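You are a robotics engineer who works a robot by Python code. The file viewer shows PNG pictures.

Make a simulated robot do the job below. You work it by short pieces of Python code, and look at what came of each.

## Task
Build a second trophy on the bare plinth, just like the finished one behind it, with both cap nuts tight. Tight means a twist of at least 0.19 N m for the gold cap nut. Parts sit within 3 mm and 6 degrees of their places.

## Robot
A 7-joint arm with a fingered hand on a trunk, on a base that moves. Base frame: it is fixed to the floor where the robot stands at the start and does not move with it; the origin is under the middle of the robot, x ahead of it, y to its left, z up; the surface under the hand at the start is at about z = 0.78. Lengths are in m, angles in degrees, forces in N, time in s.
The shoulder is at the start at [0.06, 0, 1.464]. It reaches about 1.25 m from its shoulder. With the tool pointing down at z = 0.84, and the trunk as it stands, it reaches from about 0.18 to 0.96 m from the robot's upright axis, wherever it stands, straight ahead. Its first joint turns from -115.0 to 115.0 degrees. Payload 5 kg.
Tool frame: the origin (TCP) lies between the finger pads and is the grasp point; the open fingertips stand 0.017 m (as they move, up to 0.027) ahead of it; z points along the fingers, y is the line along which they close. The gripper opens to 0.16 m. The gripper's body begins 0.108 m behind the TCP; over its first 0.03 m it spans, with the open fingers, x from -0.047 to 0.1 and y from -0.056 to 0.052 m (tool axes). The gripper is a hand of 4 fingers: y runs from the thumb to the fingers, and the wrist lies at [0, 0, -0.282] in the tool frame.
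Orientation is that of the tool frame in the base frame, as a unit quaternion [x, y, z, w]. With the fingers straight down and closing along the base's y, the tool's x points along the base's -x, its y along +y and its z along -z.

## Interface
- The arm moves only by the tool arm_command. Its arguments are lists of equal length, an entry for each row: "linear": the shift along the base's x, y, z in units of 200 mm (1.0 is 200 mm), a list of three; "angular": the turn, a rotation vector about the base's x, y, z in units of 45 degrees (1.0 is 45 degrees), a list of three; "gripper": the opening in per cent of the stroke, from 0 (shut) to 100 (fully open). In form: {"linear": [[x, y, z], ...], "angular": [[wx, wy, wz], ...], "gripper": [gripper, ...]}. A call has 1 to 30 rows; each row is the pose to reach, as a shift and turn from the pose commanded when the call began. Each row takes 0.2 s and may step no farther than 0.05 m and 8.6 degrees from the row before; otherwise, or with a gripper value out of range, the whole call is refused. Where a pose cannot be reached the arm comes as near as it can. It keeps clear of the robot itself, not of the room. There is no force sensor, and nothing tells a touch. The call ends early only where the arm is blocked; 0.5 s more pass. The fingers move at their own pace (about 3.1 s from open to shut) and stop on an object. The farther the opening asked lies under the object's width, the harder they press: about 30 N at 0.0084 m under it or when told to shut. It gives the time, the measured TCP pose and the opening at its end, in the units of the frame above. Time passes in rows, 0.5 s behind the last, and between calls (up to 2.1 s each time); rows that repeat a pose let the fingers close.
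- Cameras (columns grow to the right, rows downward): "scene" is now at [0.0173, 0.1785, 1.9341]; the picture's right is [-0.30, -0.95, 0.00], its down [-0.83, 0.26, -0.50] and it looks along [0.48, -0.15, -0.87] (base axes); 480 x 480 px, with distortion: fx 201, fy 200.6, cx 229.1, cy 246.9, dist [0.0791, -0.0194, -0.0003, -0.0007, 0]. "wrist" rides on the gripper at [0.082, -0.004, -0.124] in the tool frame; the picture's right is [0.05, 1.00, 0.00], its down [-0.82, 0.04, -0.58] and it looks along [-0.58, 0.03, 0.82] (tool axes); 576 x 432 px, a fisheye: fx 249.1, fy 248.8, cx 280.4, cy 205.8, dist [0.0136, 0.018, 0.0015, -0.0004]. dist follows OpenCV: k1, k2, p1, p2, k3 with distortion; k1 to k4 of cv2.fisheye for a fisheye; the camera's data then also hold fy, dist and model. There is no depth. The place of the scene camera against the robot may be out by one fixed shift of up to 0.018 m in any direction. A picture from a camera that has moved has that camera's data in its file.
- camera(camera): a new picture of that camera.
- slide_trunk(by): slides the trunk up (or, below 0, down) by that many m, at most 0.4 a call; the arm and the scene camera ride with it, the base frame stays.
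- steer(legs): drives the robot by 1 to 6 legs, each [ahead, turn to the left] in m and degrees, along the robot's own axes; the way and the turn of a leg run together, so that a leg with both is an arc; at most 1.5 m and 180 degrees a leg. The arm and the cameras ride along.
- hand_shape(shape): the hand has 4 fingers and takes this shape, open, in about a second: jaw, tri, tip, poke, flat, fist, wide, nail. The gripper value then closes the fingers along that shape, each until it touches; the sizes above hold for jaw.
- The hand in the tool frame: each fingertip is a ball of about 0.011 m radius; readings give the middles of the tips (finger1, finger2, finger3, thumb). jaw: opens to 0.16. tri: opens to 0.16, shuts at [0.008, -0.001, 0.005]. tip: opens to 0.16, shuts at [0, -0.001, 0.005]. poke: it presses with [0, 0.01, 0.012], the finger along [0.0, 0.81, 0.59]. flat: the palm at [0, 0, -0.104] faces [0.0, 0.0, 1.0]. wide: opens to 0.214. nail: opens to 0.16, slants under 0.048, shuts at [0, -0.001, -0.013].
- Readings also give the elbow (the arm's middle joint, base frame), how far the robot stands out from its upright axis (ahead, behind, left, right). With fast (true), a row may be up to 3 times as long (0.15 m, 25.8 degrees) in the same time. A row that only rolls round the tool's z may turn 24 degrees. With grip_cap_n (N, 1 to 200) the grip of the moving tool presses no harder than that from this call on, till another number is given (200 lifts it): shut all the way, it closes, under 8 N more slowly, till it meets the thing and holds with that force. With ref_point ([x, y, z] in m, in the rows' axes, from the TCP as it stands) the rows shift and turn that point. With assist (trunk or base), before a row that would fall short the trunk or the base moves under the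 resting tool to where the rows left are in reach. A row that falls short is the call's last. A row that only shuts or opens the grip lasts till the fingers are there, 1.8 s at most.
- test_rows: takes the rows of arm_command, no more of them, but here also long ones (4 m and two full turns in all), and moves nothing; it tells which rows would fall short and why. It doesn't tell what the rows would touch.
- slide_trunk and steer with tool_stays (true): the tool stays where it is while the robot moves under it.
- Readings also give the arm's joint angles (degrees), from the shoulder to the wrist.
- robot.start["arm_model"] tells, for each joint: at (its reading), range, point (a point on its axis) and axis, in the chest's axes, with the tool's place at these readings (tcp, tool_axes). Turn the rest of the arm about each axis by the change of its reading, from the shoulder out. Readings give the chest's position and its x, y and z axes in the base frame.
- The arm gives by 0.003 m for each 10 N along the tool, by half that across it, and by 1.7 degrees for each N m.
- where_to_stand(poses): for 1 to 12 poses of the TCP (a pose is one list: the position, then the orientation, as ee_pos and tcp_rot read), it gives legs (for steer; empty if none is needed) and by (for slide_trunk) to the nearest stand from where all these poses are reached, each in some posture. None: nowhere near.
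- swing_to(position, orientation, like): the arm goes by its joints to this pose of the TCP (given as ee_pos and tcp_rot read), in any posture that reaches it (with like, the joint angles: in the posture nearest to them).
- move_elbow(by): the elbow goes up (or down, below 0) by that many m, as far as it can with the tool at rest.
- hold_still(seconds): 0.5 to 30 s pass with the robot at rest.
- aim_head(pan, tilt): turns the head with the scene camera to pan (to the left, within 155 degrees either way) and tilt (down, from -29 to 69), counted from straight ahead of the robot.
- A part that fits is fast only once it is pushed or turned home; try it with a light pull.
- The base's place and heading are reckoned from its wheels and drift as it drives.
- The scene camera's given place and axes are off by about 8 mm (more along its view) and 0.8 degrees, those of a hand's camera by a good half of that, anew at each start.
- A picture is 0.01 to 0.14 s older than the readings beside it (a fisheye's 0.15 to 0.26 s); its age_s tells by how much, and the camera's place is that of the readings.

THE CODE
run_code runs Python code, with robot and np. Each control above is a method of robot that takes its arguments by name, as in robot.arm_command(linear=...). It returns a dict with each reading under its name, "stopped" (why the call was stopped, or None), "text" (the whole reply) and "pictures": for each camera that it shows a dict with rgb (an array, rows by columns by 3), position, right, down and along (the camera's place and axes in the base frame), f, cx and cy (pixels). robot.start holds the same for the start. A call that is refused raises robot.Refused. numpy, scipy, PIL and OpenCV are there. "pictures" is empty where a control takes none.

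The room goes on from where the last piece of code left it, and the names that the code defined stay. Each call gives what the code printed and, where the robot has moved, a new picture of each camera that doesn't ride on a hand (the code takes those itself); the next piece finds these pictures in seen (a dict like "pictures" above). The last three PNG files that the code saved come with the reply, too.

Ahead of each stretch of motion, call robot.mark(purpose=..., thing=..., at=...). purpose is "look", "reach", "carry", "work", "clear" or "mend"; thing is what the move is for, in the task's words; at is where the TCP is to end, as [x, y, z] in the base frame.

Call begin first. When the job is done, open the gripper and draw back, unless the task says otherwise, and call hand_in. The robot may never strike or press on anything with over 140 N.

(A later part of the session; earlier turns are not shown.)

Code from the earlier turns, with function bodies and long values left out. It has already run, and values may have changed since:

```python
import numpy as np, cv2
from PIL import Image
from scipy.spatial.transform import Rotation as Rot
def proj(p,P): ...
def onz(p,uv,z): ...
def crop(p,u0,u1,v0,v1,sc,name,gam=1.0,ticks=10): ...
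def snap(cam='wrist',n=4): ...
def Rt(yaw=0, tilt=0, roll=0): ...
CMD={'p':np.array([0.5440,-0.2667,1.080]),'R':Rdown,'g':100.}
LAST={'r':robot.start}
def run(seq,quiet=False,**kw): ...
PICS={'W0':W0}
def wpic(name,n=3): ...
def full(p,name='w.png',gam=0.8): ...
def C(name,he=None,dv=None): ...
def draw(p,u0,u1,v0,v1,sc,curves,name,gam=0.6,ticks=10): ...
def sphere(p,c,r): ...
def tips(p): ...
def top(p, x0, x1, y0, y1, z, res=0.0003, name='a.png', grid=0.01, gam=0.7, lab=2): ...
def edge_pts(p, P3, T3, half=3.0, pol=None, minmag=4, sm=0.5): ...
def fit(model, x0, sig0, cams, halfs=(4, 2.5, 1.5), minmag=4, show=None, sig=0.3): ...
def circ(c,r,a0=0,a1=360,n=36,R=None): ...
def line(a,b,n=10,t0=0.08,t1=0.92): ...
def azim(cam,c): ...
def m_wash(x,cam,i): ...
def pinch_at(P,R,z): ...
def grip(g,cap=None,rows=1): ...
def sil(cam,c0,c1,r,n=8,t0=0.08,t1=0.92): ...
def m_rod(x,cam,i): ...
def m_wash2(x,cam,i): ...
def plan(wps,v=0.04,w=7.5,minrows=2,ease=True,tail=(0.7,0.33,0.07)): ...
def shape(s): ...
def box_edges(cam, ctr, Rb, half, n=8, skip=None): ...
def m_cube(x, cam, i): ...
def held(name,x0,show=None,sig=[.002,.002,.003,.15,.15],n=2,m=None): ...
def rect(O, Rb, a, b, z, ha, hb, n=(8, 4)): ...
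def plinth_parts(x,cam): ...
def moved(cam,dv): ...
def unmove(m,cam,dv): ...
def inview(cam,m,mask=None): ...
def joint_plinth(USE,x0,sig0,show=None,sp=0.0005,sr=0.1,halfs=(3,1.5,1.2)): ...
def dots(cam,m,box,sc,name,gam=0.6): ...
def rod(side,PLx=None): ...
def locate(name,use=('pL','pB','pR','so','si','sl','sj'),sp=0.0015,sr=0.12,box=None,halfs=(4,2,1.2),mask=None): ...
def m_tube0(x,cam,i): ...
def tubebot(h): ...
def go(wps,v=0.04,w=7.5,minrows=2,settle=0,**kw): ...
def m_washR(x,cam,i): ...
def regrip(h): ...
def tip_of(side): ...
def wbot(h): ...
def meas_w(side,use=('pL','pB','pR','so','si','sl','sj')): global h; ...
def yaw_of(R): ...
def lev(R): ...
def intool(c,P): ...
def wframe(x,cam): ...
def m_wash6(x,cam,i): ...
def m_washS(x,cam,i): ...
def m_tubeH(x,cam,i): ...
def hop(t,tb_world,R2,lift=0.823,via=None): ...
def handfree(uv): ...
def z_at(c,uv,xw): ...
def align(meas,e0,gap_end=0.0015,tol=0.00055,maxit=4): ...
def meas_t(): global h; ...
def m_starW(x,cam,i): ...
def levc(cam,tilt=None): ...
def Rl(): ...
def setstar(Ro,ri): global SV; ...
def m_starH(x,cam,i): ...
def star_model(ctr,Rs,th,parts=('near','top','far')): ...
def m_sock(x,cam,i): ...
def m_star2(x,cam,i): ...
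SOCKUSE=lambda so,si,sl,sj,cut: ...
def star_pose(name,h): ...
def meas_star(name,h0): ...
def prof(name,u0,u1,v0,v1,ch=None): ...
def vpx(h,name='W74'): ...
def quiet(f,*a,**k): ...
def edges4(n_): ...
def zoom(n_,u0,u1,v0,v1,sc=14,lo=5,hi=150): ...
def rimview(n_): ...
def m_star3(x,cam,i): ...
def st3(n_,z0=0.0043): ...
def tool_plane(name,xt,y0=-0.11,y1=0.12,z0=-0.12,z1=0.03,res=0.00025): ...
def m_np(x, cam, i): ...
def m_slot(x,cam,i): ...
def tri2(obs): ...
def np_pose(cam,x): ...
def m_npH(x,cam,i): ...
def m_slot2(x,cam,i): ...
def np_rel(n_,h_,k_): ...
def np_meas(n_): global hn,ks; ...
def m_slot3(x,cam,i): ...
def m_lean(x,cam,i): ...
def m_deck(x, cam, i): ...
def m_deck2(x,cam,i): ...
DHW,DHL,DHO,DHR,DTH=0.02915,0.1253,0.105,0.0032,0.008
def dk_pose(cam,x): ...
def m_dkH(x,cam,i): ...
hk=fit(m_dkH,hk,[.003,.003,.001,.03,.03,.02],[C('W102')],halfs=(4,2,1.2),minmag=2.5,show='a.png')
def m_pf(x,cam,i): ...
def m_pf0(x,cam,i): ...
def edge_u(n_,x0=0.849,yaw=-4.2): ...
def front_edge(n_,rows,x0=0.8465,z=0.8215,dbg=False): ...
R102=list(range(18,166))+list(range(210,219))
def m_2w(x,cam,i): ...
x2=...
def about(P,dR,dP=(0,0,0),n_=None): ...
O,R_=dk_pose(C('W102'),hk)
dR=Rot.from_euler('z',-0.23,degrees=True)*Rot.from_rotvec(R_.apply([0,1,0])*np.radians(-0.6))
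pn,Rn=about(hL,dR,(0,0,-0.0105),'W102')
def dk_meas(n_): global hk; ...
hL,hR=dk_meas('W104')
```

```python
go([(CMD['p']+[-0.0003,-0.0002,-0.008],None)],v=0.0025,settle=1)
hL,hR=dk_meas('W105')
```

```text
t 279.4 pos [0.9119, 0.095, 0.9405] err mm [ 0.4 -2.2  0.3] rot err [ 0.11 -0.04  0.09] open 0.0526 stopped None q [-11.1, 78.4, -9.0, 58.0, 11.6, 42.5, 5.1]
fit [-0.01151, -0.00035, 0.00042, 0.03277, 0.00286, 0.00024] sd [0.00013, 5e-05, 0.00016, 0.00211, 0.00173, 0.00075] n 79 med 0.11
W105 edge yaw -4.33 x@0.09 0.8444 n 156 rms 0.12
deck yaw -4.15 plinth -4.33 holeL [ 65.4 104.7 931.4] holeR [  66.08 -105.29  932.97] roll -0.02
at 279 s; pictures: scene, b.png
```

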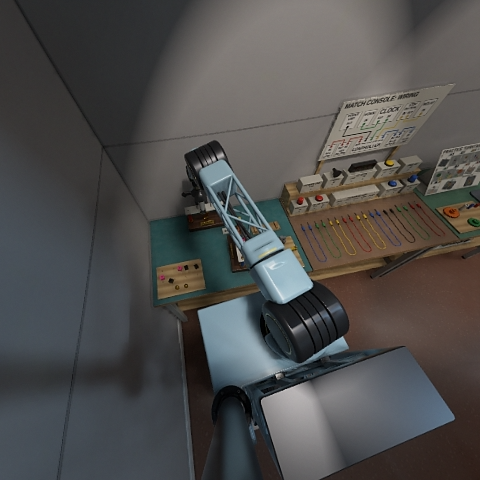

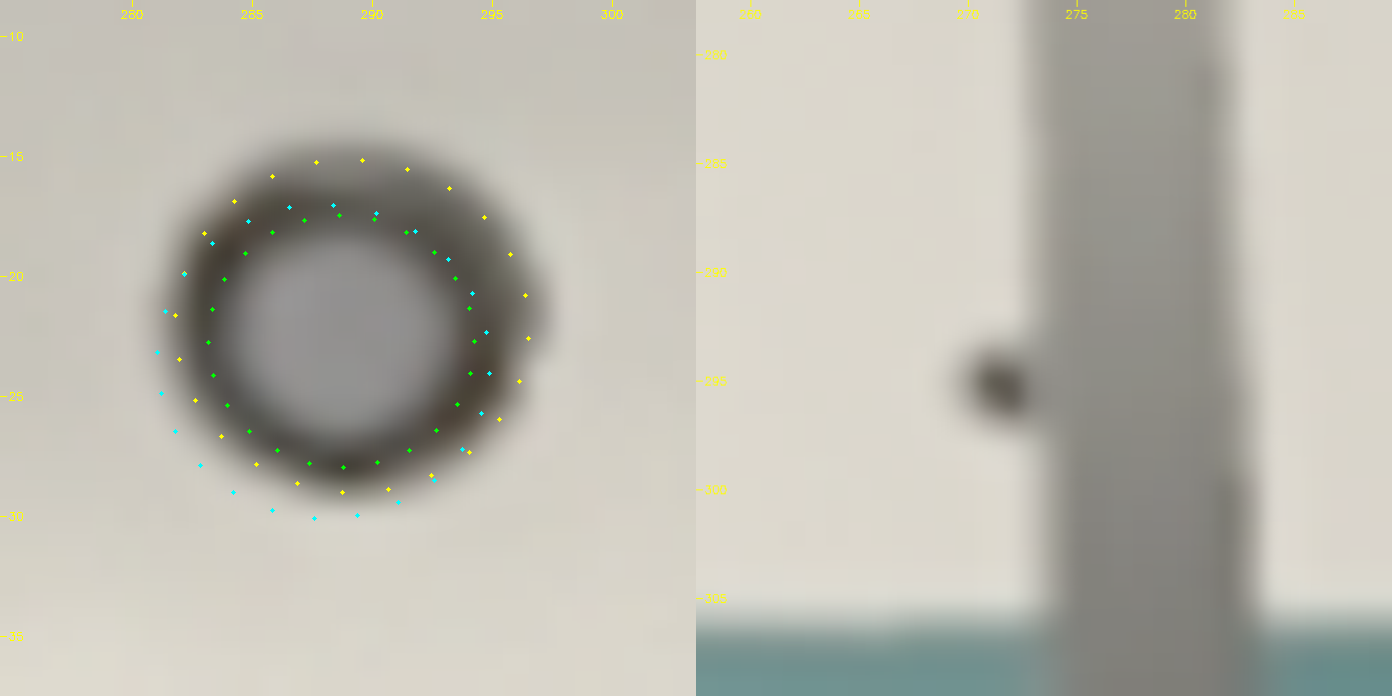

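```python
O,R_=dk_pose(C('W105'),hk)
dR=Rot.from_rotvec(R_.apply([0,1,0])*np.radians(0.4))
go([(CMD['p']+[0,-0.0003,-0.0125],dR*CMD['R'])],v=0.0035,settle=1)
hL,hR=dk_meas('W106')
full(PICS['W106'])
```

```text
t 280.9 pos [0.9107, 0.0961, 0.9291] err mm [-0.8 -0.8  1.4] rot err [-0.29 -0.01  0.09] open 0.0526 stopped None q [-11.0, 79.6, -8.9, 57.1, 11.6, 42.3, 5.1]
fit [-0.01168, -0.00036, 0.00046, 0.03155, 0.00811, -0.00024] sd [0.00012, 5e-05, 0.00015, 0.00226, 0.00165, 0.00072] n 82 med 0.08
W106 edge yaw -4.32 x@0.09 0.8446 n 152 rms 0.14
deck yaw -4.10 plinth -4.32 holeL [ 65.04 104.34 920.07] holeR [  65.87 -105.66  920.08] roll 0.04
at 281 s; pictures: scene, b.png, w.png
```

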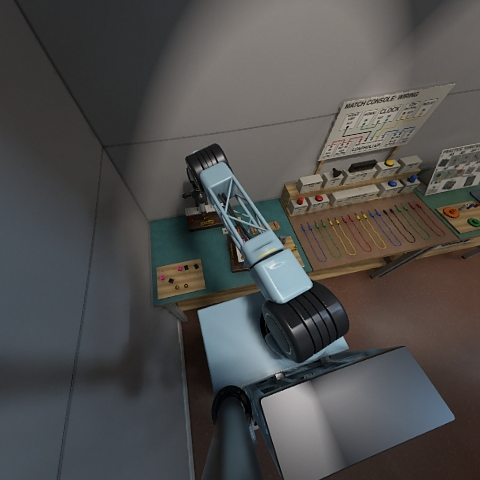

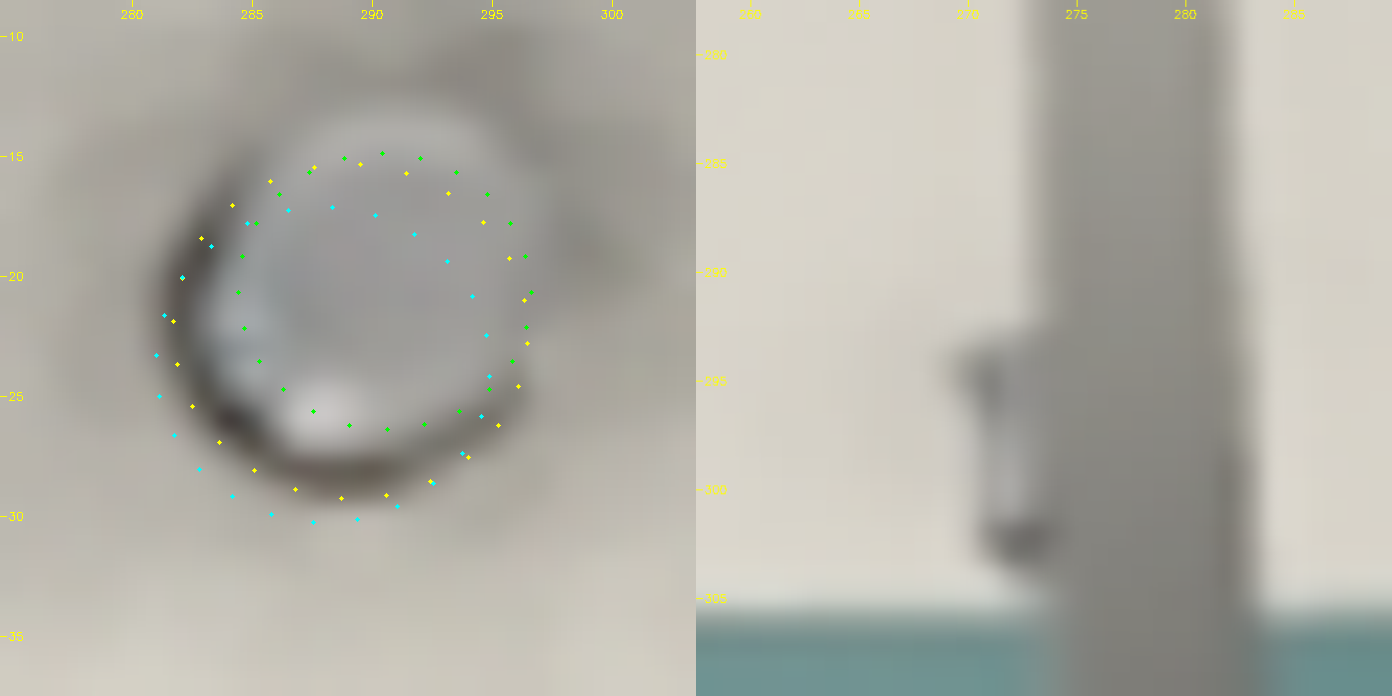

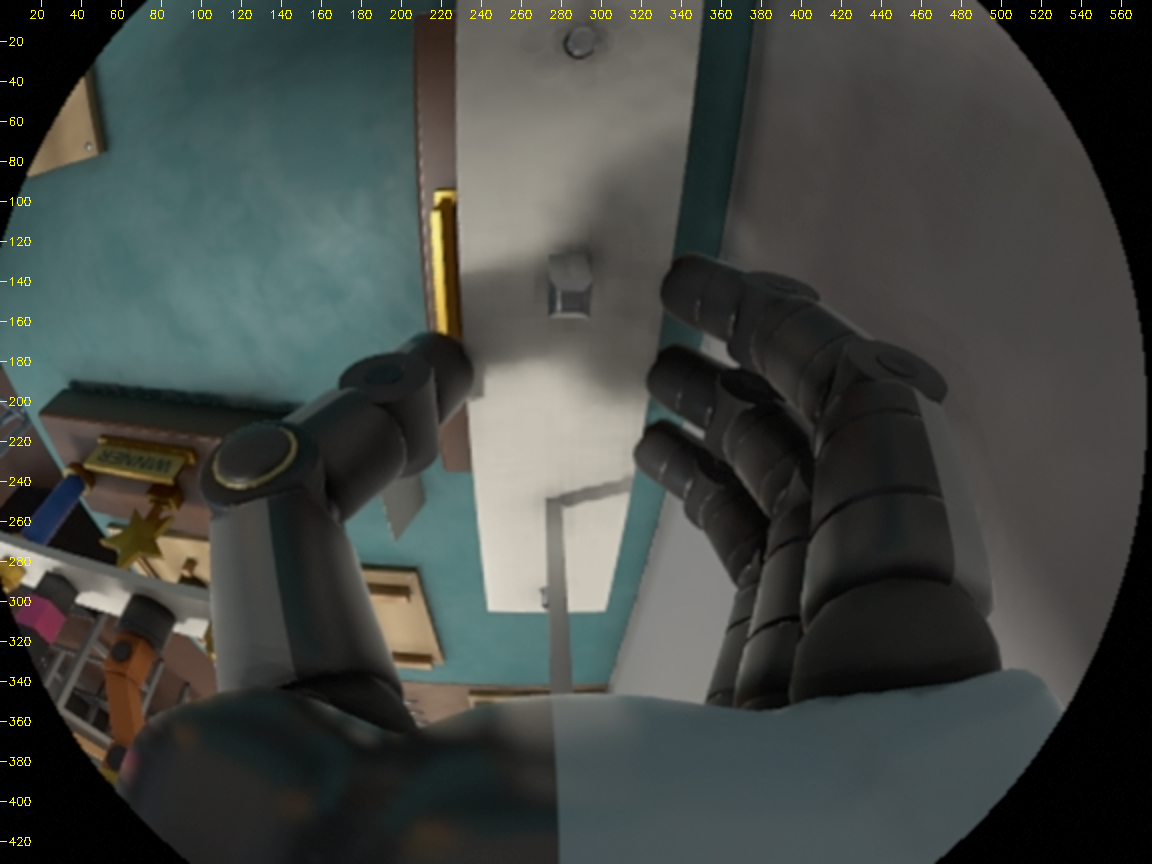

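```python
N1=np.array([0.475,0.316,0.803]); N2=np.array([0.482,0.367,0.803])
cand=[]
for k in PICS:
    try:
        c=C(k); uv=proj(c,np.array([N1,N2])); d=np.linalg.norm(c['position']-N1)
        if (uv[:,0]>20).all() and (uv[:,0]<556).all() and (uv[:,1]>10).all() and (uv[:,1]<330).all() and (N1-c['position'])@c['along']>0: cand.append((round(d,3),k,uv.round().astype(int).tolist()))
    except Exception as e: pass
for c_ in sorted(cand)[:30]: print(c_)
ims=[]
for d,k,uv in sorted(cand)[:24:2]:
    u,v=np.mean(uv,0).astype(int); u0=int(np.clip(u-70,0,436)); v0=int(np.clip(v-50,0,332)); im=crop(PICS[k],u0,u0+140,v0,v0+100,3,None,0.7,ticks=20); cv2.putText(im,k,(30,290),0,0.7,(255,255,255),2); ims.append(im)
Image.fromarray(np.vstack([np.hstack(ims[i:i+3]) for i in (0,3,6,9)])).save('a.png')
```

```text
(np.float64(0.14), 'W54', [[371, 45], [360, 136]])
(np.float64(0.141), 'W53', [[373, 45], [361, 136]])
(np.float64(0.175), 'W26', [[356, 237], [294, 267]])
(np.float64(0.176), 'W21', [[360, 237], [297, 267]])
(np.float64(0.182), 'W22', [[357, 231], [297, 260]])
(np.float64(0.183), 'W23', [[357, 230], [297, 259]])
(np.float64(0.183), 'W8', [[263, 269], [220, 294]])
(np.float64(0.183), 'W9', [[263, 269], [220, 294]])
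(np.float64(0.187), 'W13', [[351, 227], [292, 256]])
(np.float64(0.187), 'W14', [[350, 228], [292, 256]])
(np.float64(0.188), 'W18', [[354, 222], [296, 251]])
(np.float64(0.188), 'W20', [[355, 220], [296, 249]])
(np.float64(0.19), 'W15', [[347, 220], [290, 248]])
(np.float64(0.192), 'W16', [[346, 218], [290, 246]])
(np.float64(0.192), 'W19', [[351, 219], [294, 247]])
(np.float64(0.193), 'W24', [[354, 219], [297, 247]])
(np.float64(0.193), 'W25', [[354, 219], [297, 247]])
(np.float64(0.194), 'W17', [[346, 216], [290, 244]])
(np.float64(0.197), 'W12', [[346, 215], [291, 242]])
(np.float64(0.197), 'W5', [[263, 251], [224, 278]])
(np.float64(0.197), 'W51', [[306, 21], [296, 85]])
(np.float64(0.2), 'W10', [[263, 248], [223, 274]])
(np.float64(0.221), 'tmp', [[399, 253], [349, 282]])
(np.float64(0.222), 'W29', [[400, 255], [350, 283]])
(np.float64(0.222), 'W30', [[399, 254], [350, 282]])
(np.float64(0.222), 'W6', [[265, 222], [229, 250]])
(np.float64(0.222), 'W7', [[265, 223], [229, 250]])
(np.float64(0.223), 'W32', [[397, 252], [348, 280]])
(np.float64(0.224), 'W31', [[397, 252], [348, 280]])
(np.float64(0.227), 'W4', [[265, 215], [230, 243]])
at 281 s; pictures: a.png
```

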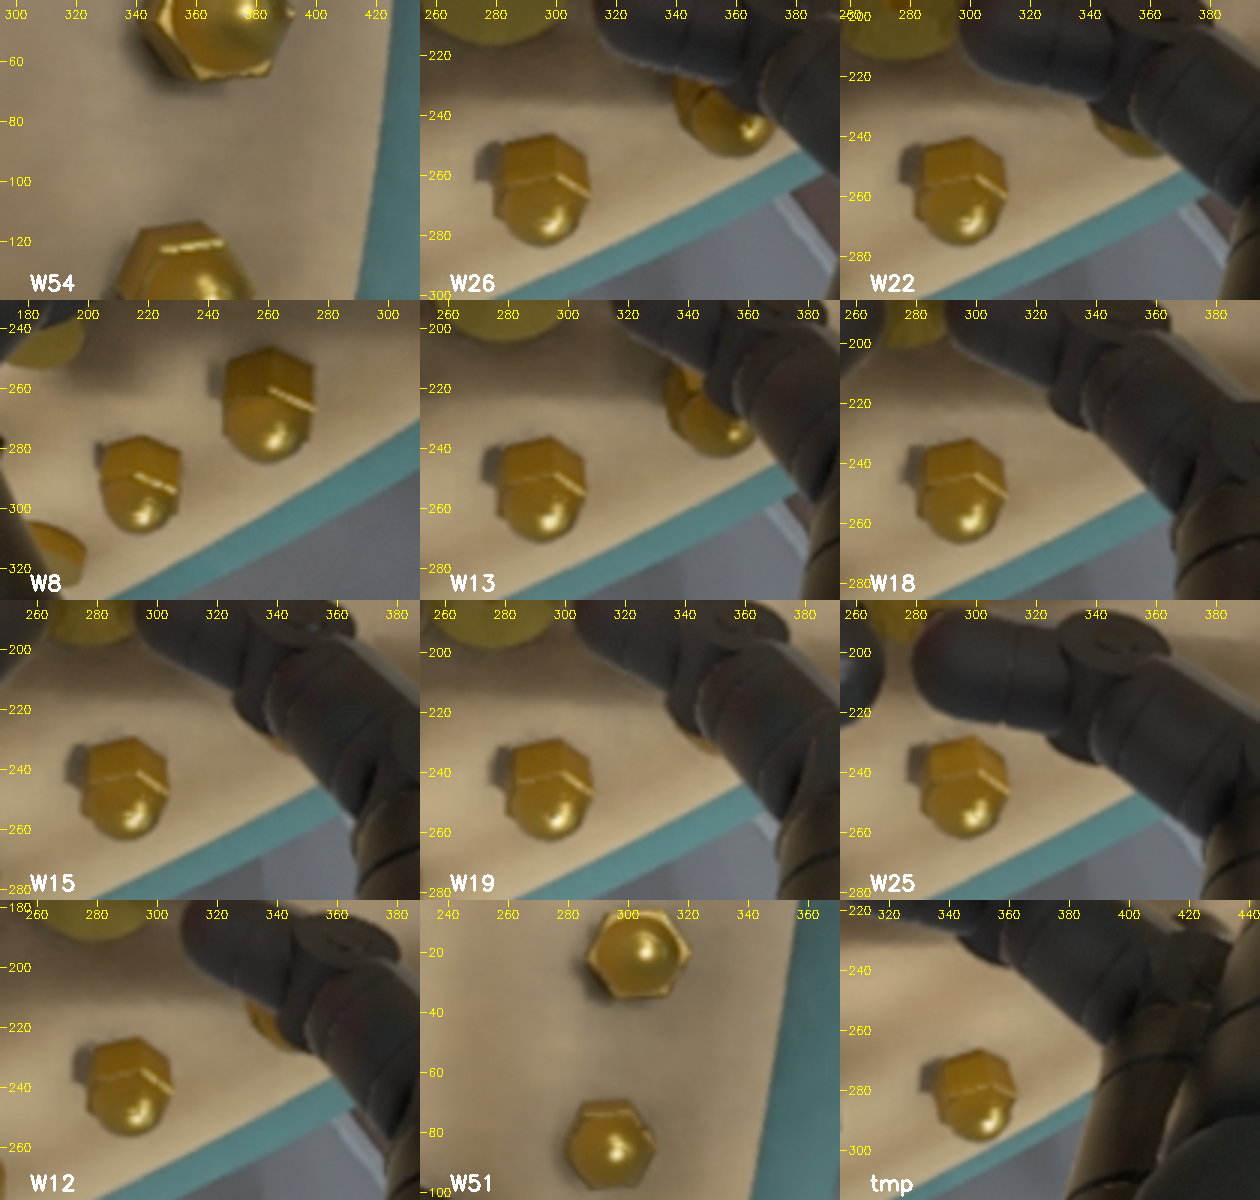

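```python
def hexnut(cam,O,R_,af,hh,rd=None,zd=None,n=5,bottom=True):
    # O bottom centre, R_ with z up; flats' normals at 0,60..
    rc=af/np.sqrt(3); a=np.radians(30+60*np.arange(7)); B=[O+R_.apply([rc*np.cos(t),rc*np.sin(t),0]) for t in a]; T=[b+R_.apply([0,0,hh]) for b in B]
    loc=R_.inv().apply(cam['position']-O); vis=[loc[0]*np.cos(np.radians(60*(k+1)))+loc[1]*np.sin(np.radians(60*(k+1)))>af/2 for k in range(6)]
    return B,T,vis
def sph_sil(cam,c,r,up,a0=-60,a1=60,n=12):
    d=c-cam['position']; L=np.linalg.norm(d); d/=L; u=up-d*(up@d); u/=np.linalg.norm(u); s=np.cross(d,u); k=r/L; a=np.radians(np.linspace(a0,a1,n))[:,None]
    return c-d*r*k+r*np.sqrt(1-k*k)*(np.cos(a)*u+np.sin(a)*s), -np.sin(a)*u+np.cos(a)*s
VISC={}
def m_nutW(x,cam,i):
    # x,y,zb,yaw,af,hh,rd,zd
    O=np.array(x[:3]); R_=Rot.from_euler('z',x[3],degrees=True); B,T,vis=hexnut(cam,O,R_,x[4],x[5]); vis=VISC.setdefault(i,vis); m=[]
    d=cam['position']-O; el=np.degrees(np.arctan2(d[2],np.hypot(d[0],d[1]))); steep=VISC.setdefault(('s',i),el>65)
    for k in range(6):
        if vis[k]: m.append(line(B[k],B[k+1],5,.15,.85))
        if vis[k] or steep: m.append(line(T[k],T[k+1],5,.15,.85))
        if vis[k]!=vis[k-1] and not steep: m.append(line(B[k],T[k],4,.15,.85))
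    if not steep: m.append(sph_sil(cam,O+[0,0,x[7]],x[6],np.array([0,0,1.]),-50,50))
    return m
cams=[C(n_) for n_ in ('W51','W8','W26')]
VISC={}; nu2=fit(m_nutW,[0.482,0.367,0.7915,25,0.021,0.014,0.0095,0.014],[.003,.003,.0005,15,.003,.004,.003,.004],cams,halfs=(5,3,2,1.5),minmag=2,show='a.png')
VISC={}; nu1=fit(m_nutW,[0.475,0.316,0.7915,25,*nu2[4:]],[.003,.003,.0005,15,.003,.004,.003,.004],cams[:2],halfs=(5,3,2,1.5),minmag=2,show='b.png')
```

```text
fit [0.48381, 0.36664, 0.79233, 35.10505, 0.0215, 0.01543, 0.00783, 0.01744] sd [0.00011, 0.00015, 0.00035, 1.21034, 0.00017, 0.00033, 0.00081, 0.00112] n 113 med 0.43
fit [0.47759, 0.31691, 0.7919, 32.94889, 0.02119, 0.01541, 0.0089, 0.0159] sd [0.00011, 0.00014, 0.00023, 1.24502, 0.00017, 0.00036, 0.00085, 0.00121] n 88 med 0.33
at 281 s; pictures: a.png, b.png
```

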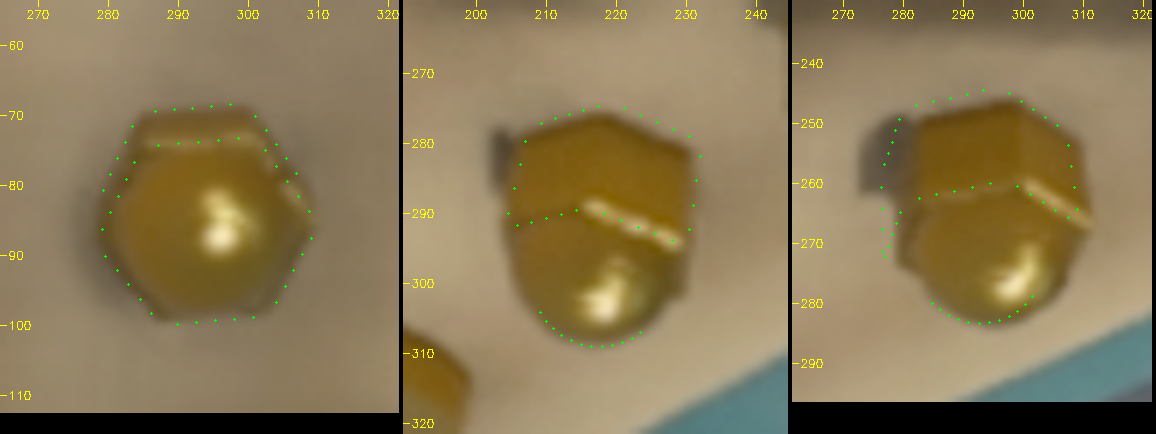

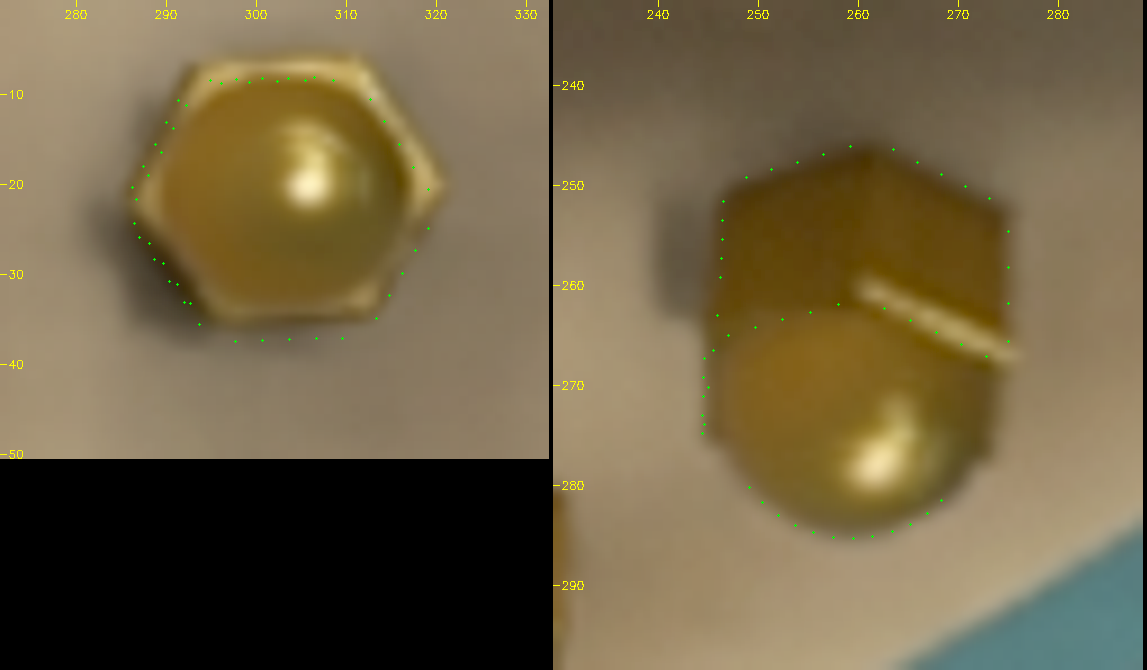

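```python
for j in robot.start['arm_model']['joints'] if isinstance(robot.start['arm_model'],dict) and 'joints' in robot.start['arm_model'] else [robot.start['arm_model']]: print(j)
print(LAST['r']['text'])
Image.fromarray(np.hstack([crop(PICS['W106'],340,400,0,130,7,None,0.6),crop(PICS['W97'],350,410,0,130,7,None,0.6),crop(PICS['W106'],290,350,220,350,7,None,0.6)])).save('a.png')
Image.fromarray(crop(seen['scene'] if 'scene' in seen else snap('scene'),165,245,150,250,10,None,0.6)).save('b.png')
```

```text
{'at': [33.62, 44.47, 5.61, 119.1, -13.54, 17.02, -106.64], 'range': [[-112.0, 112.0], [-18.0, 155.0], [-147.0, 147.0], [2.0, 147.0], [-164.0, 164.0], [-115.0, 115.0], [-172.0, 172.0]], 'point': [[0.0599, 0.0001, -0.0999], [0.0599, 0.0001, 0.0001], [0.1472, -0.058, 0.107], [0.379, -0.207, 0.3262], [0.4559, -0.2405, 0.1975], [0.5438, -0.2668, -0.1021], [0.5438, -0.2668, -0.1721]], 'axis': [[0.0001, -0.0001, -1.0], [0.5536, 0.8328, 0.0], [0.5833, -0.3878, 0.7137], [0.4928, 0.8674, 0.0685], [0.2805, -0.0839, -0.9562], [0.2863, 0.9581, -0.0001], [0.0001, -0.0001, -1.0]], 'slides': [False, False, False, False, False, False, False], 'tcp': [0.5438, -0.2668, -0.3838], 'tool_axes': [[-1.0, 0.0, -0.0001], [0.0, 1.0, -0.0001], [0.0001, -0.0001, -1.0]]}
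time: 280.9
ee_pos: [0.9107, 0.0961, 0.9291]
tcp_rot: [0.732, 0.681, 0.007, 0.015]
opening: 0.0526
shape: jaw
fingertips: [[0.0301, 0.0365, 0.0063], [0.0006, 0.0374, 0.0059], [-0.0298, 0.0369, 0.0058], [0.0, -0.0396, 0.0047]]
joint angles: [-11.0, 79.6, -8.9, 57.1, 11.6, 42.3, 5.1]
elbow: [0.5522, 0.086, 1.5134]
joints allow a turn about the tool's z of: [190.0, -210.0]
trunk travel left (down, up): [-0.819, 0.171]
robot x, y, heading: [-0.0012, -0.0003, -0.1]
stands out: [0.994, 0.31, 0.35, 0.35]
chest position: [0.0001, 0.0002, 1.4629]
chest axes: [[1.0, 0.0, -0.0002], [0.0, 1.0, -0.0001], [0.0002, 0.0001, 1.0]]
head pan, tilt: [-17.7, 60.0]
at 281 s; pictures: a.png, b.png
```

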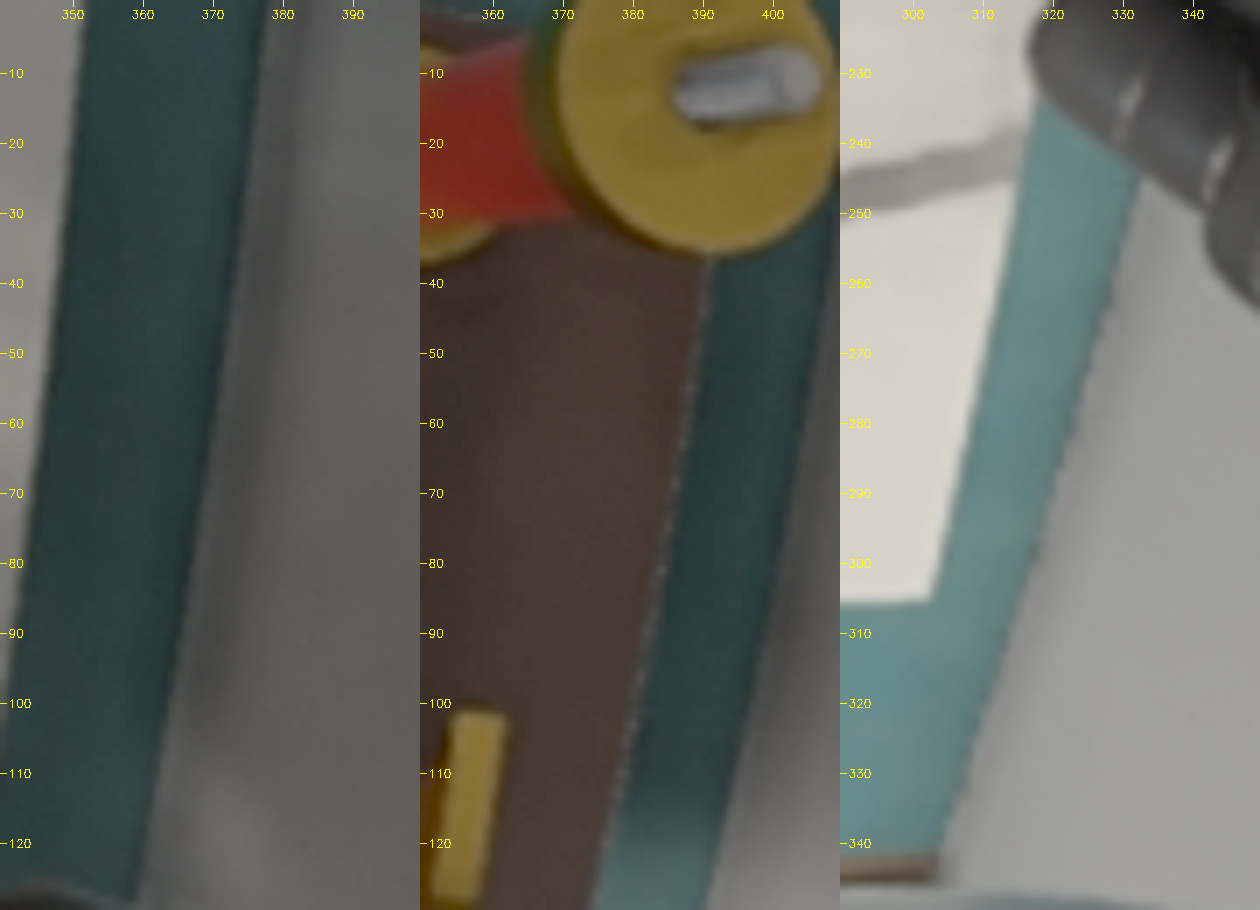

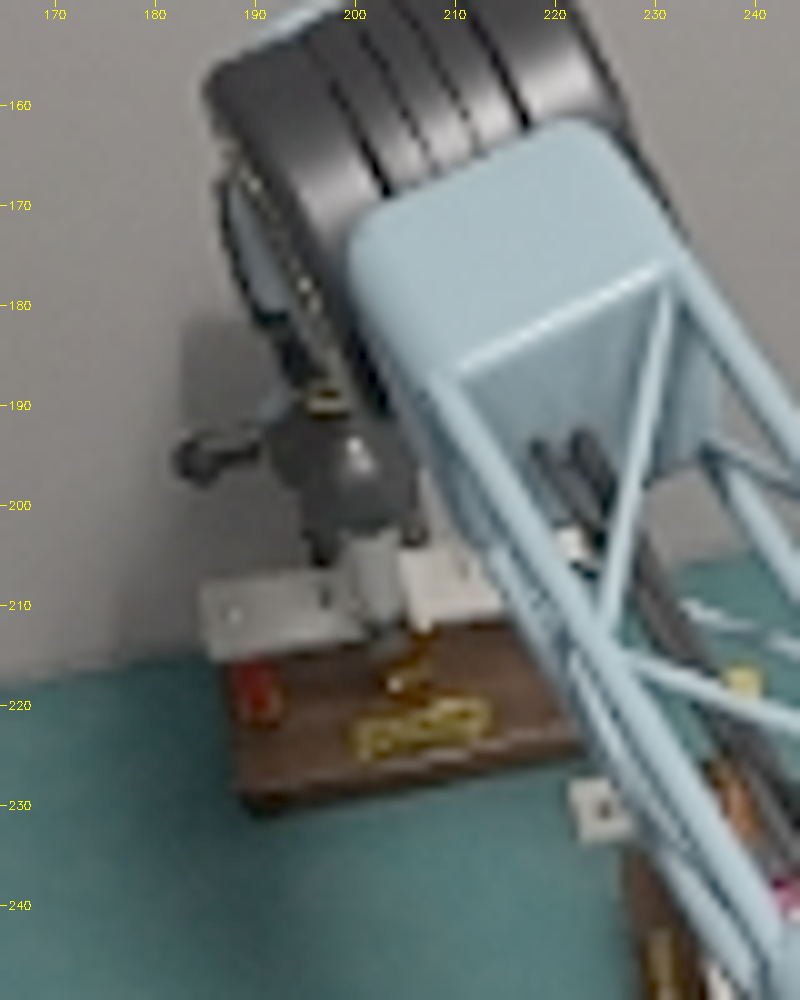

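```python
E=onz(C('W106'),np.array([(377,0),(372.5,50),(359,125),(333,243),(318,297),(305,341)]),0.785); print(E)
Rb=Rot.from_euler('z',-4.2,degrees=True)
print(Rb.inv().apply(E-[*hL[:2],0])[:,:2])
print(hL,hR)
E2=onz(C('W97'),np.array([(408,30),(399.5,80),(391,128)]),0.785); print(Rb.inv().apply(E2-[*hL[:2],0])[:,:2])
for k in ('W83','W94','W106'): print(PICS[k]['r']['text'].split('stands out')[1].split('\n')[0],PICS[k]['r']['ee_pos'])
```

```text
[[ 1.0195  0.2338  0.785 ]
 [ 1.0174  0.178   0.785 ]
 [ 1.0095  0.0895  0.785 ]
 [ 0.9964 -0.1016  0.785 ]
 [ 0.9856 -0.2575  0.785 ]
 [ 0.9717 -0.4877  0.785 ]]
[[ 0.0986  0.0521]
 [ 0.1006 -0.0038]
 [ 0.0992 -0.0926]
 [ 0.1001 -0.2841]
 [ 0.1008 -0.4405]
 [ 0.1038 -0.6711]]
[0.9174 0.1891 0.9201] [ 0.9024 -0.0203  0.9201]
[[ 0.0976  0.0144]
 [ 0.0978 -0.0533]
 [ 0.1006 -0.1216]]
: [0.977, 0.31, 0.35, 0.35] [0.9118, 0.0833, 0.8757]
: [0.925, 0.31, 0.35, 0.35] [0.8524, 0.0851, 0.9499]
: [0.994, 0.31, 0.35, 0.35] [0.9107, 0.0961, 0.9291]
at 281 s; pictures: none, as the robot has not moved
```

```python
HL0,HR0=hL.copy(),hR.copy()
robot.mark(purpose='clear',thing='deck',at=[0.912,0.13,0.985])
grip(42,22)
p0=CMD['p'].copy()
go([(p0+[0.0003,0.004,0.02],None),([0.912,0.125,0.98],None),([0.89,0.19,1.0],None)],v=[0.012,0.025,0.035],ease=False) if False else None
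NROLL=-2.6
Rn2=Rt(nu2[3]+30,0,NROLL); print(nu2[3]+30)
seq=plan([(p0+[0.0003,0.004,0.02],None),([0.912,0.12,0.98],None),([0.885,0.19,1.0],Rt(-88,0,-1.3),35),([0.68,0.32,0.98],Rt(0,0,-2),25),([0.484,0.367,0.875],Rn2,22)],v=[0.012,0.025,0.035,0.04,0.04],w=8)
run(seq[:5],quiet=True); wpic('W107',1)
robot.mark(purpose='reach',thing='gold cap nut',at=[0.484,0.367,0.81])
run(seq[5:]+[seq[-1]]*2)
wpic('W108',4); full(PICS['W108'])
```

```text
t 282.3 pos [0.9109, 0.0963, 0.9288] err mm [-0.6 -0.6  1.1] rot err [-0.29 -0.01  0.09] open 0.0671 stopped None q [-11.0, 79.7, -9.0, 57.0, 11.6, 42.3, 5.2]
[[0.0303, 0.0448, 0.006], [0.0003, 0.0444, 0.006], [-0.0305, 0.045, 0.0066], [-0.0001, -0.0466, 0.0042]]
65.10504532808582
t 288.8 pos [0.4824, 0.3671, 0.8749] err mm [-1.6  0.1 -0.1] rot err [-0.19  0.26 -0.1 ] open 0.0372 stopped None q [-31.9, 68.7, 9.0, 106.4, -43.2, 9.1, -76.7]
at 289 s; pictures: scene, w.png
```

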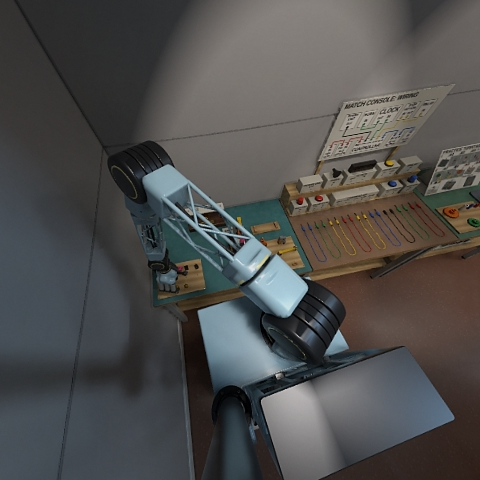

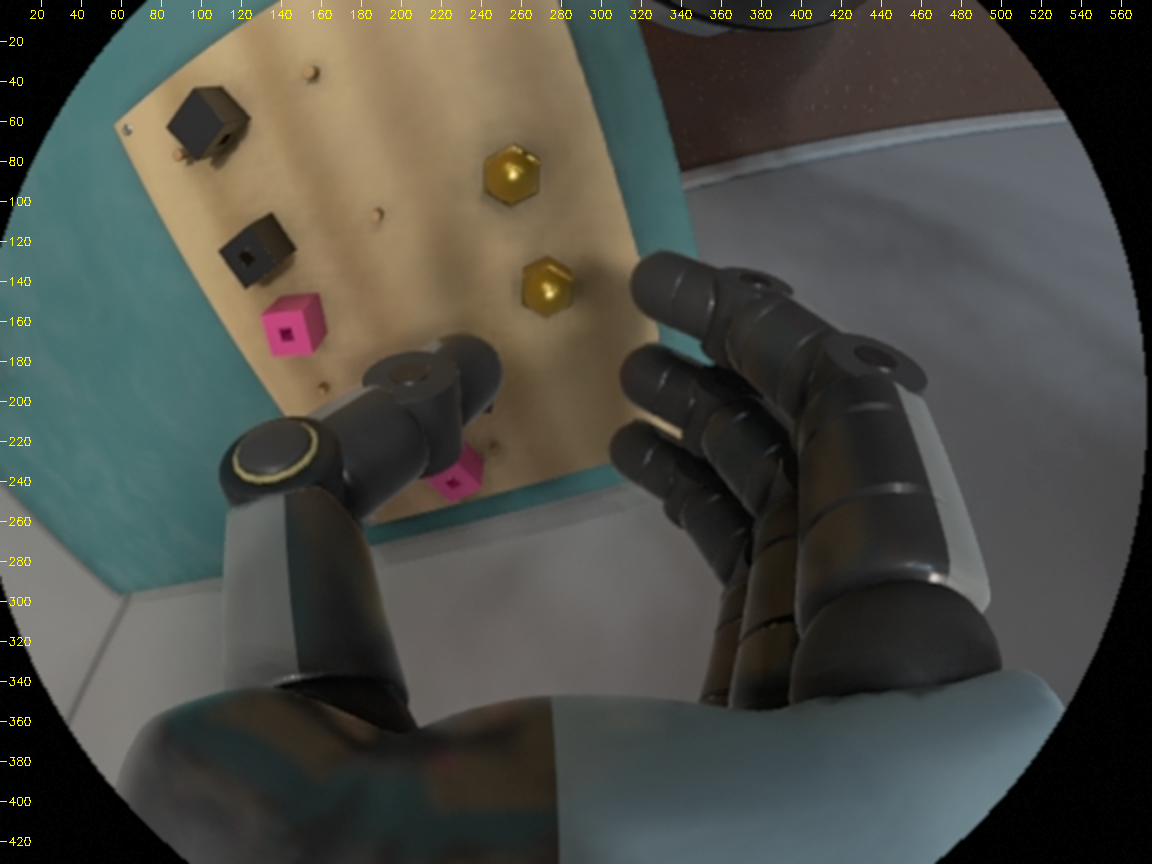

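```python
NAF,NHH,NRD,NZD=0.0208,0.0152,0.0097,0.0152
def m_nut1(x,cam,i):
    O=np.array(x[:3]); R_=Rot.from_euler('z',x[3],degrees=True); B,T,vis=hexnut(cam,O,R_,x[4],x[5]); vis=VISC.setdefault(i,vis); m=[]
    for k in range(6):
        m.append(line(B[k],B[k+1],5,.15,.85) if vis[k] else line(T[k],T[k+1],5,.15,.85))
    return m
VISC={}; nu2=fit(m_nut1,[0.4838,0.3666,0.7915,35,NAF,NHH],[.003,.003,.0002,10,.001,.0005],[C('W108')],halfs=(4,2,1.2),minmag=2,show='a.png')
VISC={}; nu1=fit(m_nut1,[0.4770,0.3165,0.7915,33,NAF,NHH],[.003,.003,.0002,10,.001,.0005],[C('W108')],halfs=(4,2,1.2),minmag=2,show='b.png')
Image.fromarray(crop(PICS['W108'],70,200,25,190,6,None,0.6)).save('c.png')
```

```text
fit [0.48483, 0.36654, 0.7915, 34.57486, 0.02123, 0.01518] sd [0.00015, 0.0002, 0.0002, 1.84601, 0.00026, 0.00047] n 30 med 0.14
fit [0.47821, 0.31539, 0.7915, 34.36243, 0.02191, 0.01519] sd [0.00015, 0.00014, 0.0002, 1.7226, 0.00021, 0.0005] n 29 med 0.14
at 289 s; pictures: a.png, b.png, c.png
```

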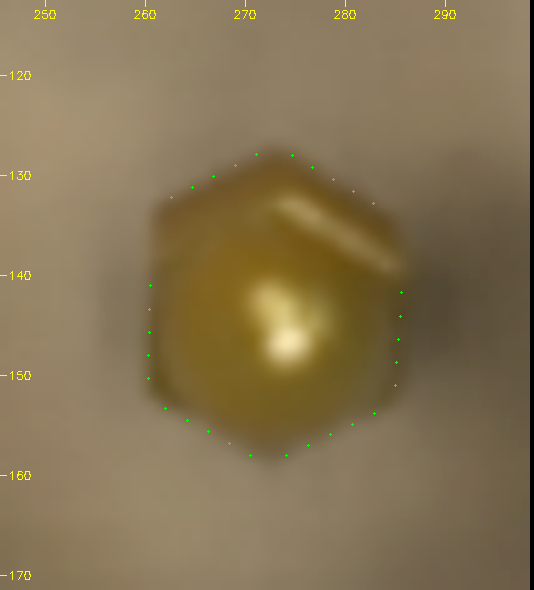

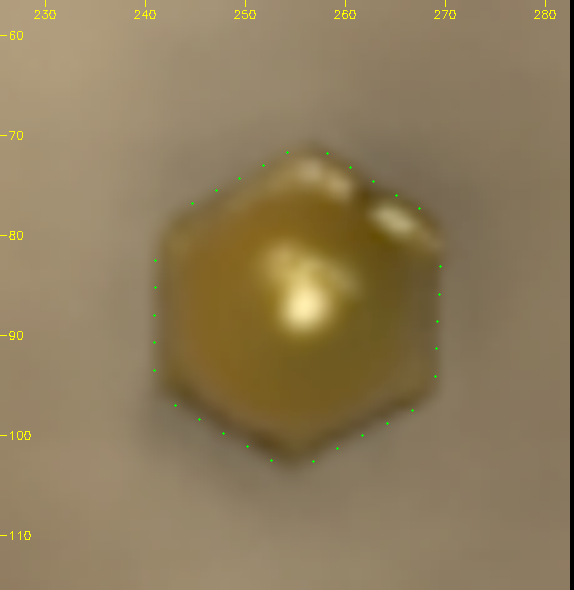

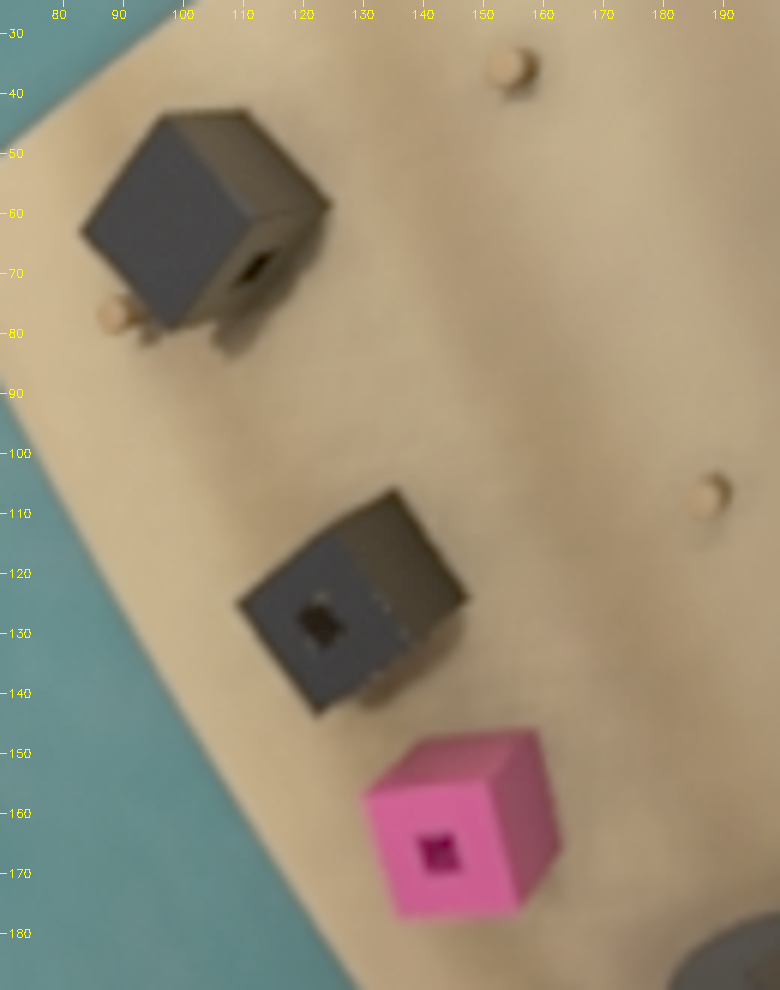

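```python
NAF=0.0214
Rn2=Rt(64.6,0,NROLL); PINCH=np.array([0,-0.001,0.0052])
tg=np.array([nu2[0],nu2[1],0.7915+0.0115])-Rn2.apply(PINCH); print(tg)
go([(tg+[0,0,0.02],Rn2,20),(tg,Rn2,19)],v=[0.03,0.01],settle=1)
wpic('W109',3)
grip(8,15,rows=2)
wpic('W110',3)
robot.mark(purpose='carry',thing='gold cap nut',at=[0.918,0.19,0.955])
go([(tg+[0,0,0.012],None),(tg+[0,0,0.04],None)],v=[0.006,0.02],settle=1)
wpic('W111',4)
Image.fromarray(np.hstack([crop(PICS[n_],225,335,130,240,4,None,0.6) for n_ in ('W109','W110','W111')])).save('a.png'); print(LAST['r']['fingertips'])
```

```text
[0.4841 0.3669 0.8082]
t 290.7 pos [0.4842, 0.3665, 0.8099] err mm [ 0.1 -0.4  1.7] rot err [ 0.14 -0.06 -0.18] open 0.0305 stopped None q [-33.7, 75.8, 6.7, 101.1, -43.7, 6.0, -75.5]
t 292.2 pos [0.4841, 0.3668, 0.8089] err mm [-0.  -0.1  0.7] rot err [ 0.12  0.2  -0.02] open 0.0173 stopped None q [-33.3, 75.9, 7.0, 100.9, -43.8, 6.3, -75.8]
[[0.0297, 0.0107, 0.0041], [-0.0001, 0.0234, 0.0073], [-0.0301, 0.0119, 0.0035], [-0.0006, -0.0177, 0.0026]]
t 294.1 pos [0.4841, 0.3665, 0.848] err mm [-0.  -0.4 -0.2] rot err [ 0.12  0.2  -0.02] open 0.0146 stopped None q [-32.5, 71.6, 8.0, 104.4, -43.8, 7.4, -75.8]
[[0.0305, 0.0121, 0.0045], [0.0001, 0.0217, 0.008], [-0.0298, 0.0124, 0.0056], [-0.0002, -0.0198, 0.0049]]
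at 294 s; pictures: scene, a.png
```

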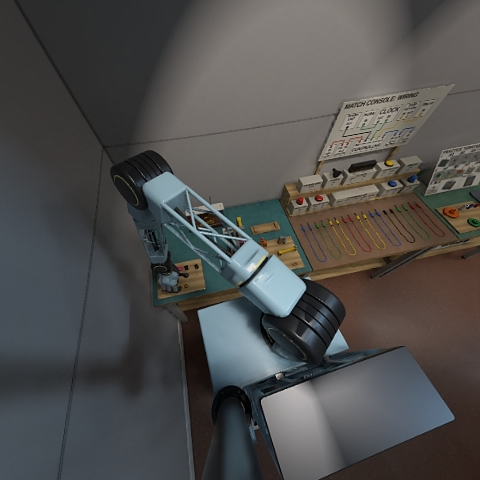

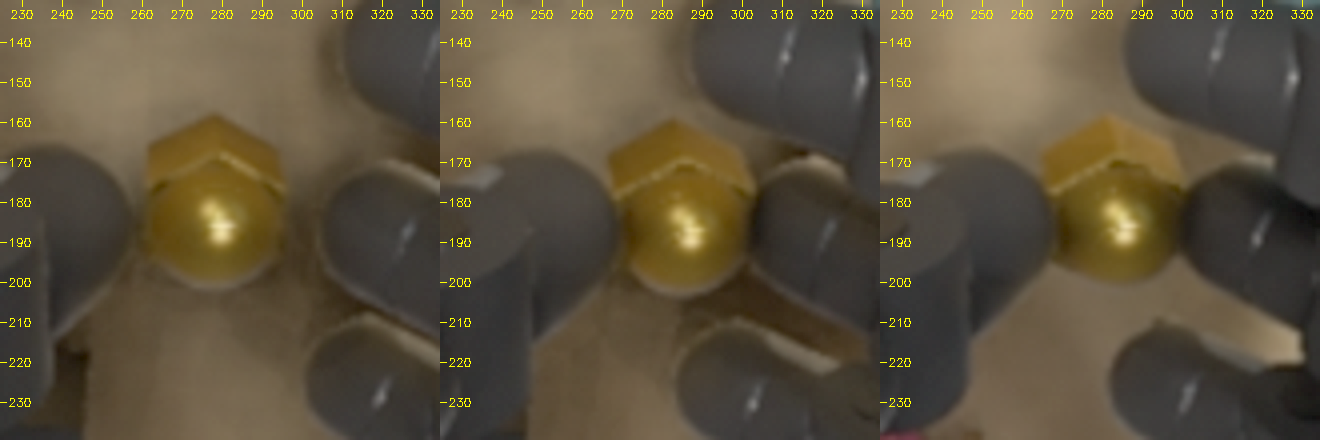

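```python
RX=Rot.from_euler('x',180,degrees=True)
def nut_pose(cam,x): return cam['ttool']+cam['Rtool'].apply(x[:3]),cam['Rtool']*Rot.from_rotvec(x[3:6])*RX*Rot.from_euler('z',30,degrees=True)   # bottom centre, z up, corner toward tool +x
def m_nutH(x,cam,i):
    O,R_=nut_pose(cam,x); af,hh,rd=(x[6:9] if len(x)>6 else (NAF,NHH,NRD)); rc=af/np.sqrt(3)
    P=lambda deg,z:O+R_.apply([rc*np.cos(np.radians(deg-30)),rc*np.sin(np.radians(deg-30)),z])
    m=[line(P(0,0),P(s,0),7,.12,.9) for s in (60,-60)]+[line(P(0,hh),P(s,hh),5,.15,.9) for s in (60,-60)]+[line(P(s,0),P(s,hh),4,.1,.6) for s in (60,-60)]
    m.append(sph_sil(cam,O+R_.apply([0,0,hh]),rd,R_.apply([0,0,1.]),-55,55,12)); return m
c=C('W109'); Rw=c['Rtool'].inv()*Rot.from_euler('z',nu2[3]+210,degrees=True)*RX.inv()
h0=np.r_[c['Rtool'].inv().apply(np.array([nu2[0],nu2[1],0.7915])-c['ttool']),Rw.as_rotvec()]; print(h0)
hq0=fit(m_nutH,np.r_[h0,NAF,NHH,NRD],[.002,.002,.0003,.005,.005,.03,.001,.002,.001],[c],halfs=(3,2,1.2),minmag=2,show='a.png')
NAF,NHH,NRD=hq0[6:9]
hq=hq0[:6].copy(); hq[1]+=0.002; hq[3]+=0.04
hq=fit(m_nutH,hq,[.002,.003,.0007,.08,.04,.05],[C('W111')],halfs=(4,2,1.2),minmag=2,show='b.png')
O,R_=nut_pose(C('W111'),hq); print(O,R_.apply([0,0,1]))
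```

```text
[-0.0003 -0.0018  0.0176  0.0456  0.0015 -0.0005]
fit [-0.00019, -0.00187, 0.0176, 0.04464, 0.00185, 0.01082, 0.02135, 0.01548, 0.01009] sd [0.00026, 0.00011, 0.0003, 0.00481, 0.00497, 0.0172, 0.00027, 0.00044, 0.00024] n 42 med 0.08
fit [-0.00018, 0.00122, 0.01784, 0.09507, 0.0239, -0.04268] sd [0.00033, 0.00021, 0.00067, 0.01889, 0.01241, 0.02382] n 40 med 0.20
[0.4819 0.368  0.8303] [-0.0336  0.0398  0.9986]
at 294 s; pictures: a.png, b.png
```

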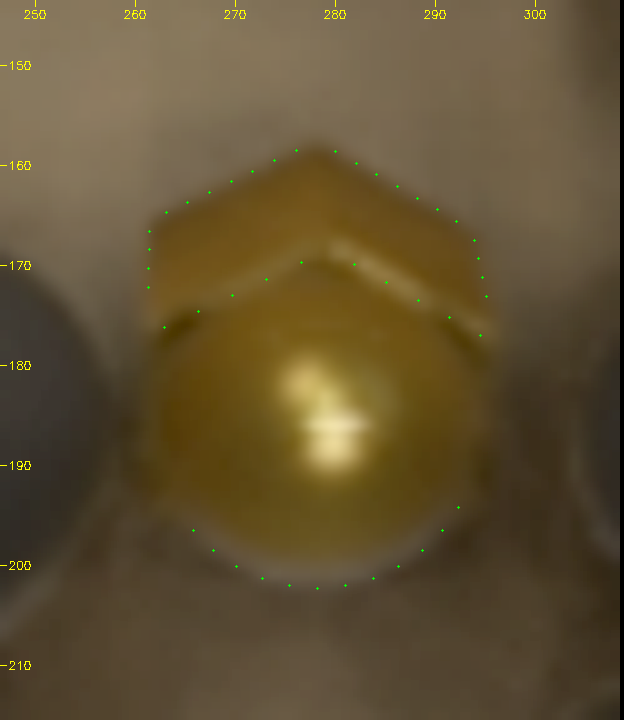

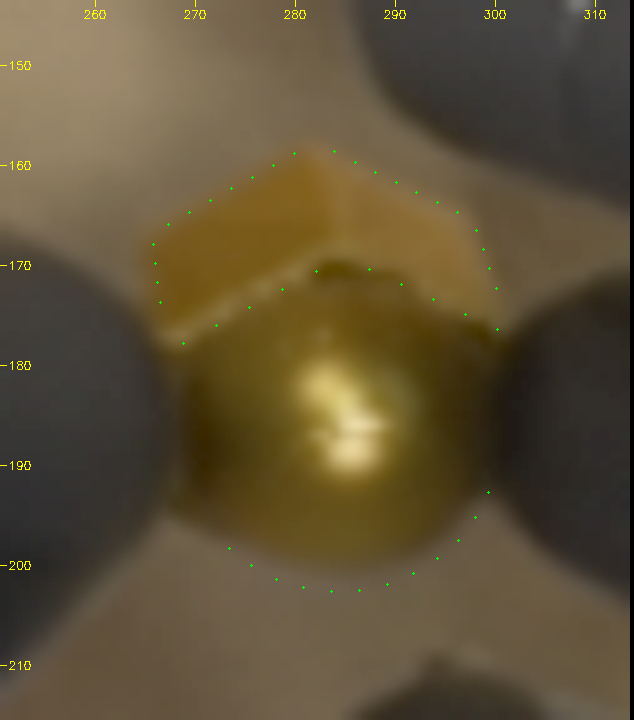

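```python
def nut_tool(P,yaw,h):
    # tool pose that puts the nut's bottom centre at P, upright
    R_=Rt(yaw,0,0)*Rot.from_rotvec([h[3],h[4],0]).inv(); return np.array(P)-R_.apply(h[:3]),R_
RODL=np.array([0.9180,0.1895,0.938])
tp,Rn=nut_tool(RODL+[0,0,0.026],80,hq); print(tp)
go([([0.52,0.355,0.91],None),([0.68,0.30,0.985],None),([0.88,0.205,1.0],Rn),(tp,Rn)],v=[0.04,0.045,0.045,0.02],settle=2)
wpic('W112',4); full(PICS['W112'])
hq=fit(m_nutH,hq,[.001,.002,.0003,.05,.04,.05],[C('W112')],halfs=(3,2,1.2),minmag=2,show='b.png')
Image.fromarray(crop(PICS['W112'],230,340,60,220,6,None,0.8)).save('a.png')
```

```text
[0.9208 0.1884 0.9816]
t 298.2 pos [0.9203, 0.1887, 0.9826] err mm [-0.5  0.3  1. ] rot err [ 0.03 -0.04  0.17] open 0.0145 stopped None q [0.7, 85.7, 35.1, 43.0, -36.7, 63.6, -146.1]
fit [-0.00049, -0.00036, 0.01793, 0.05997, -0.04711, -0.05432] sd [0.00021, 0.00019, 0.00028, 0.01524, 0.01214, 0.01996] n 43 med 0.17
at 298 s; pictures: scene, w.png, b.png, a.png
```

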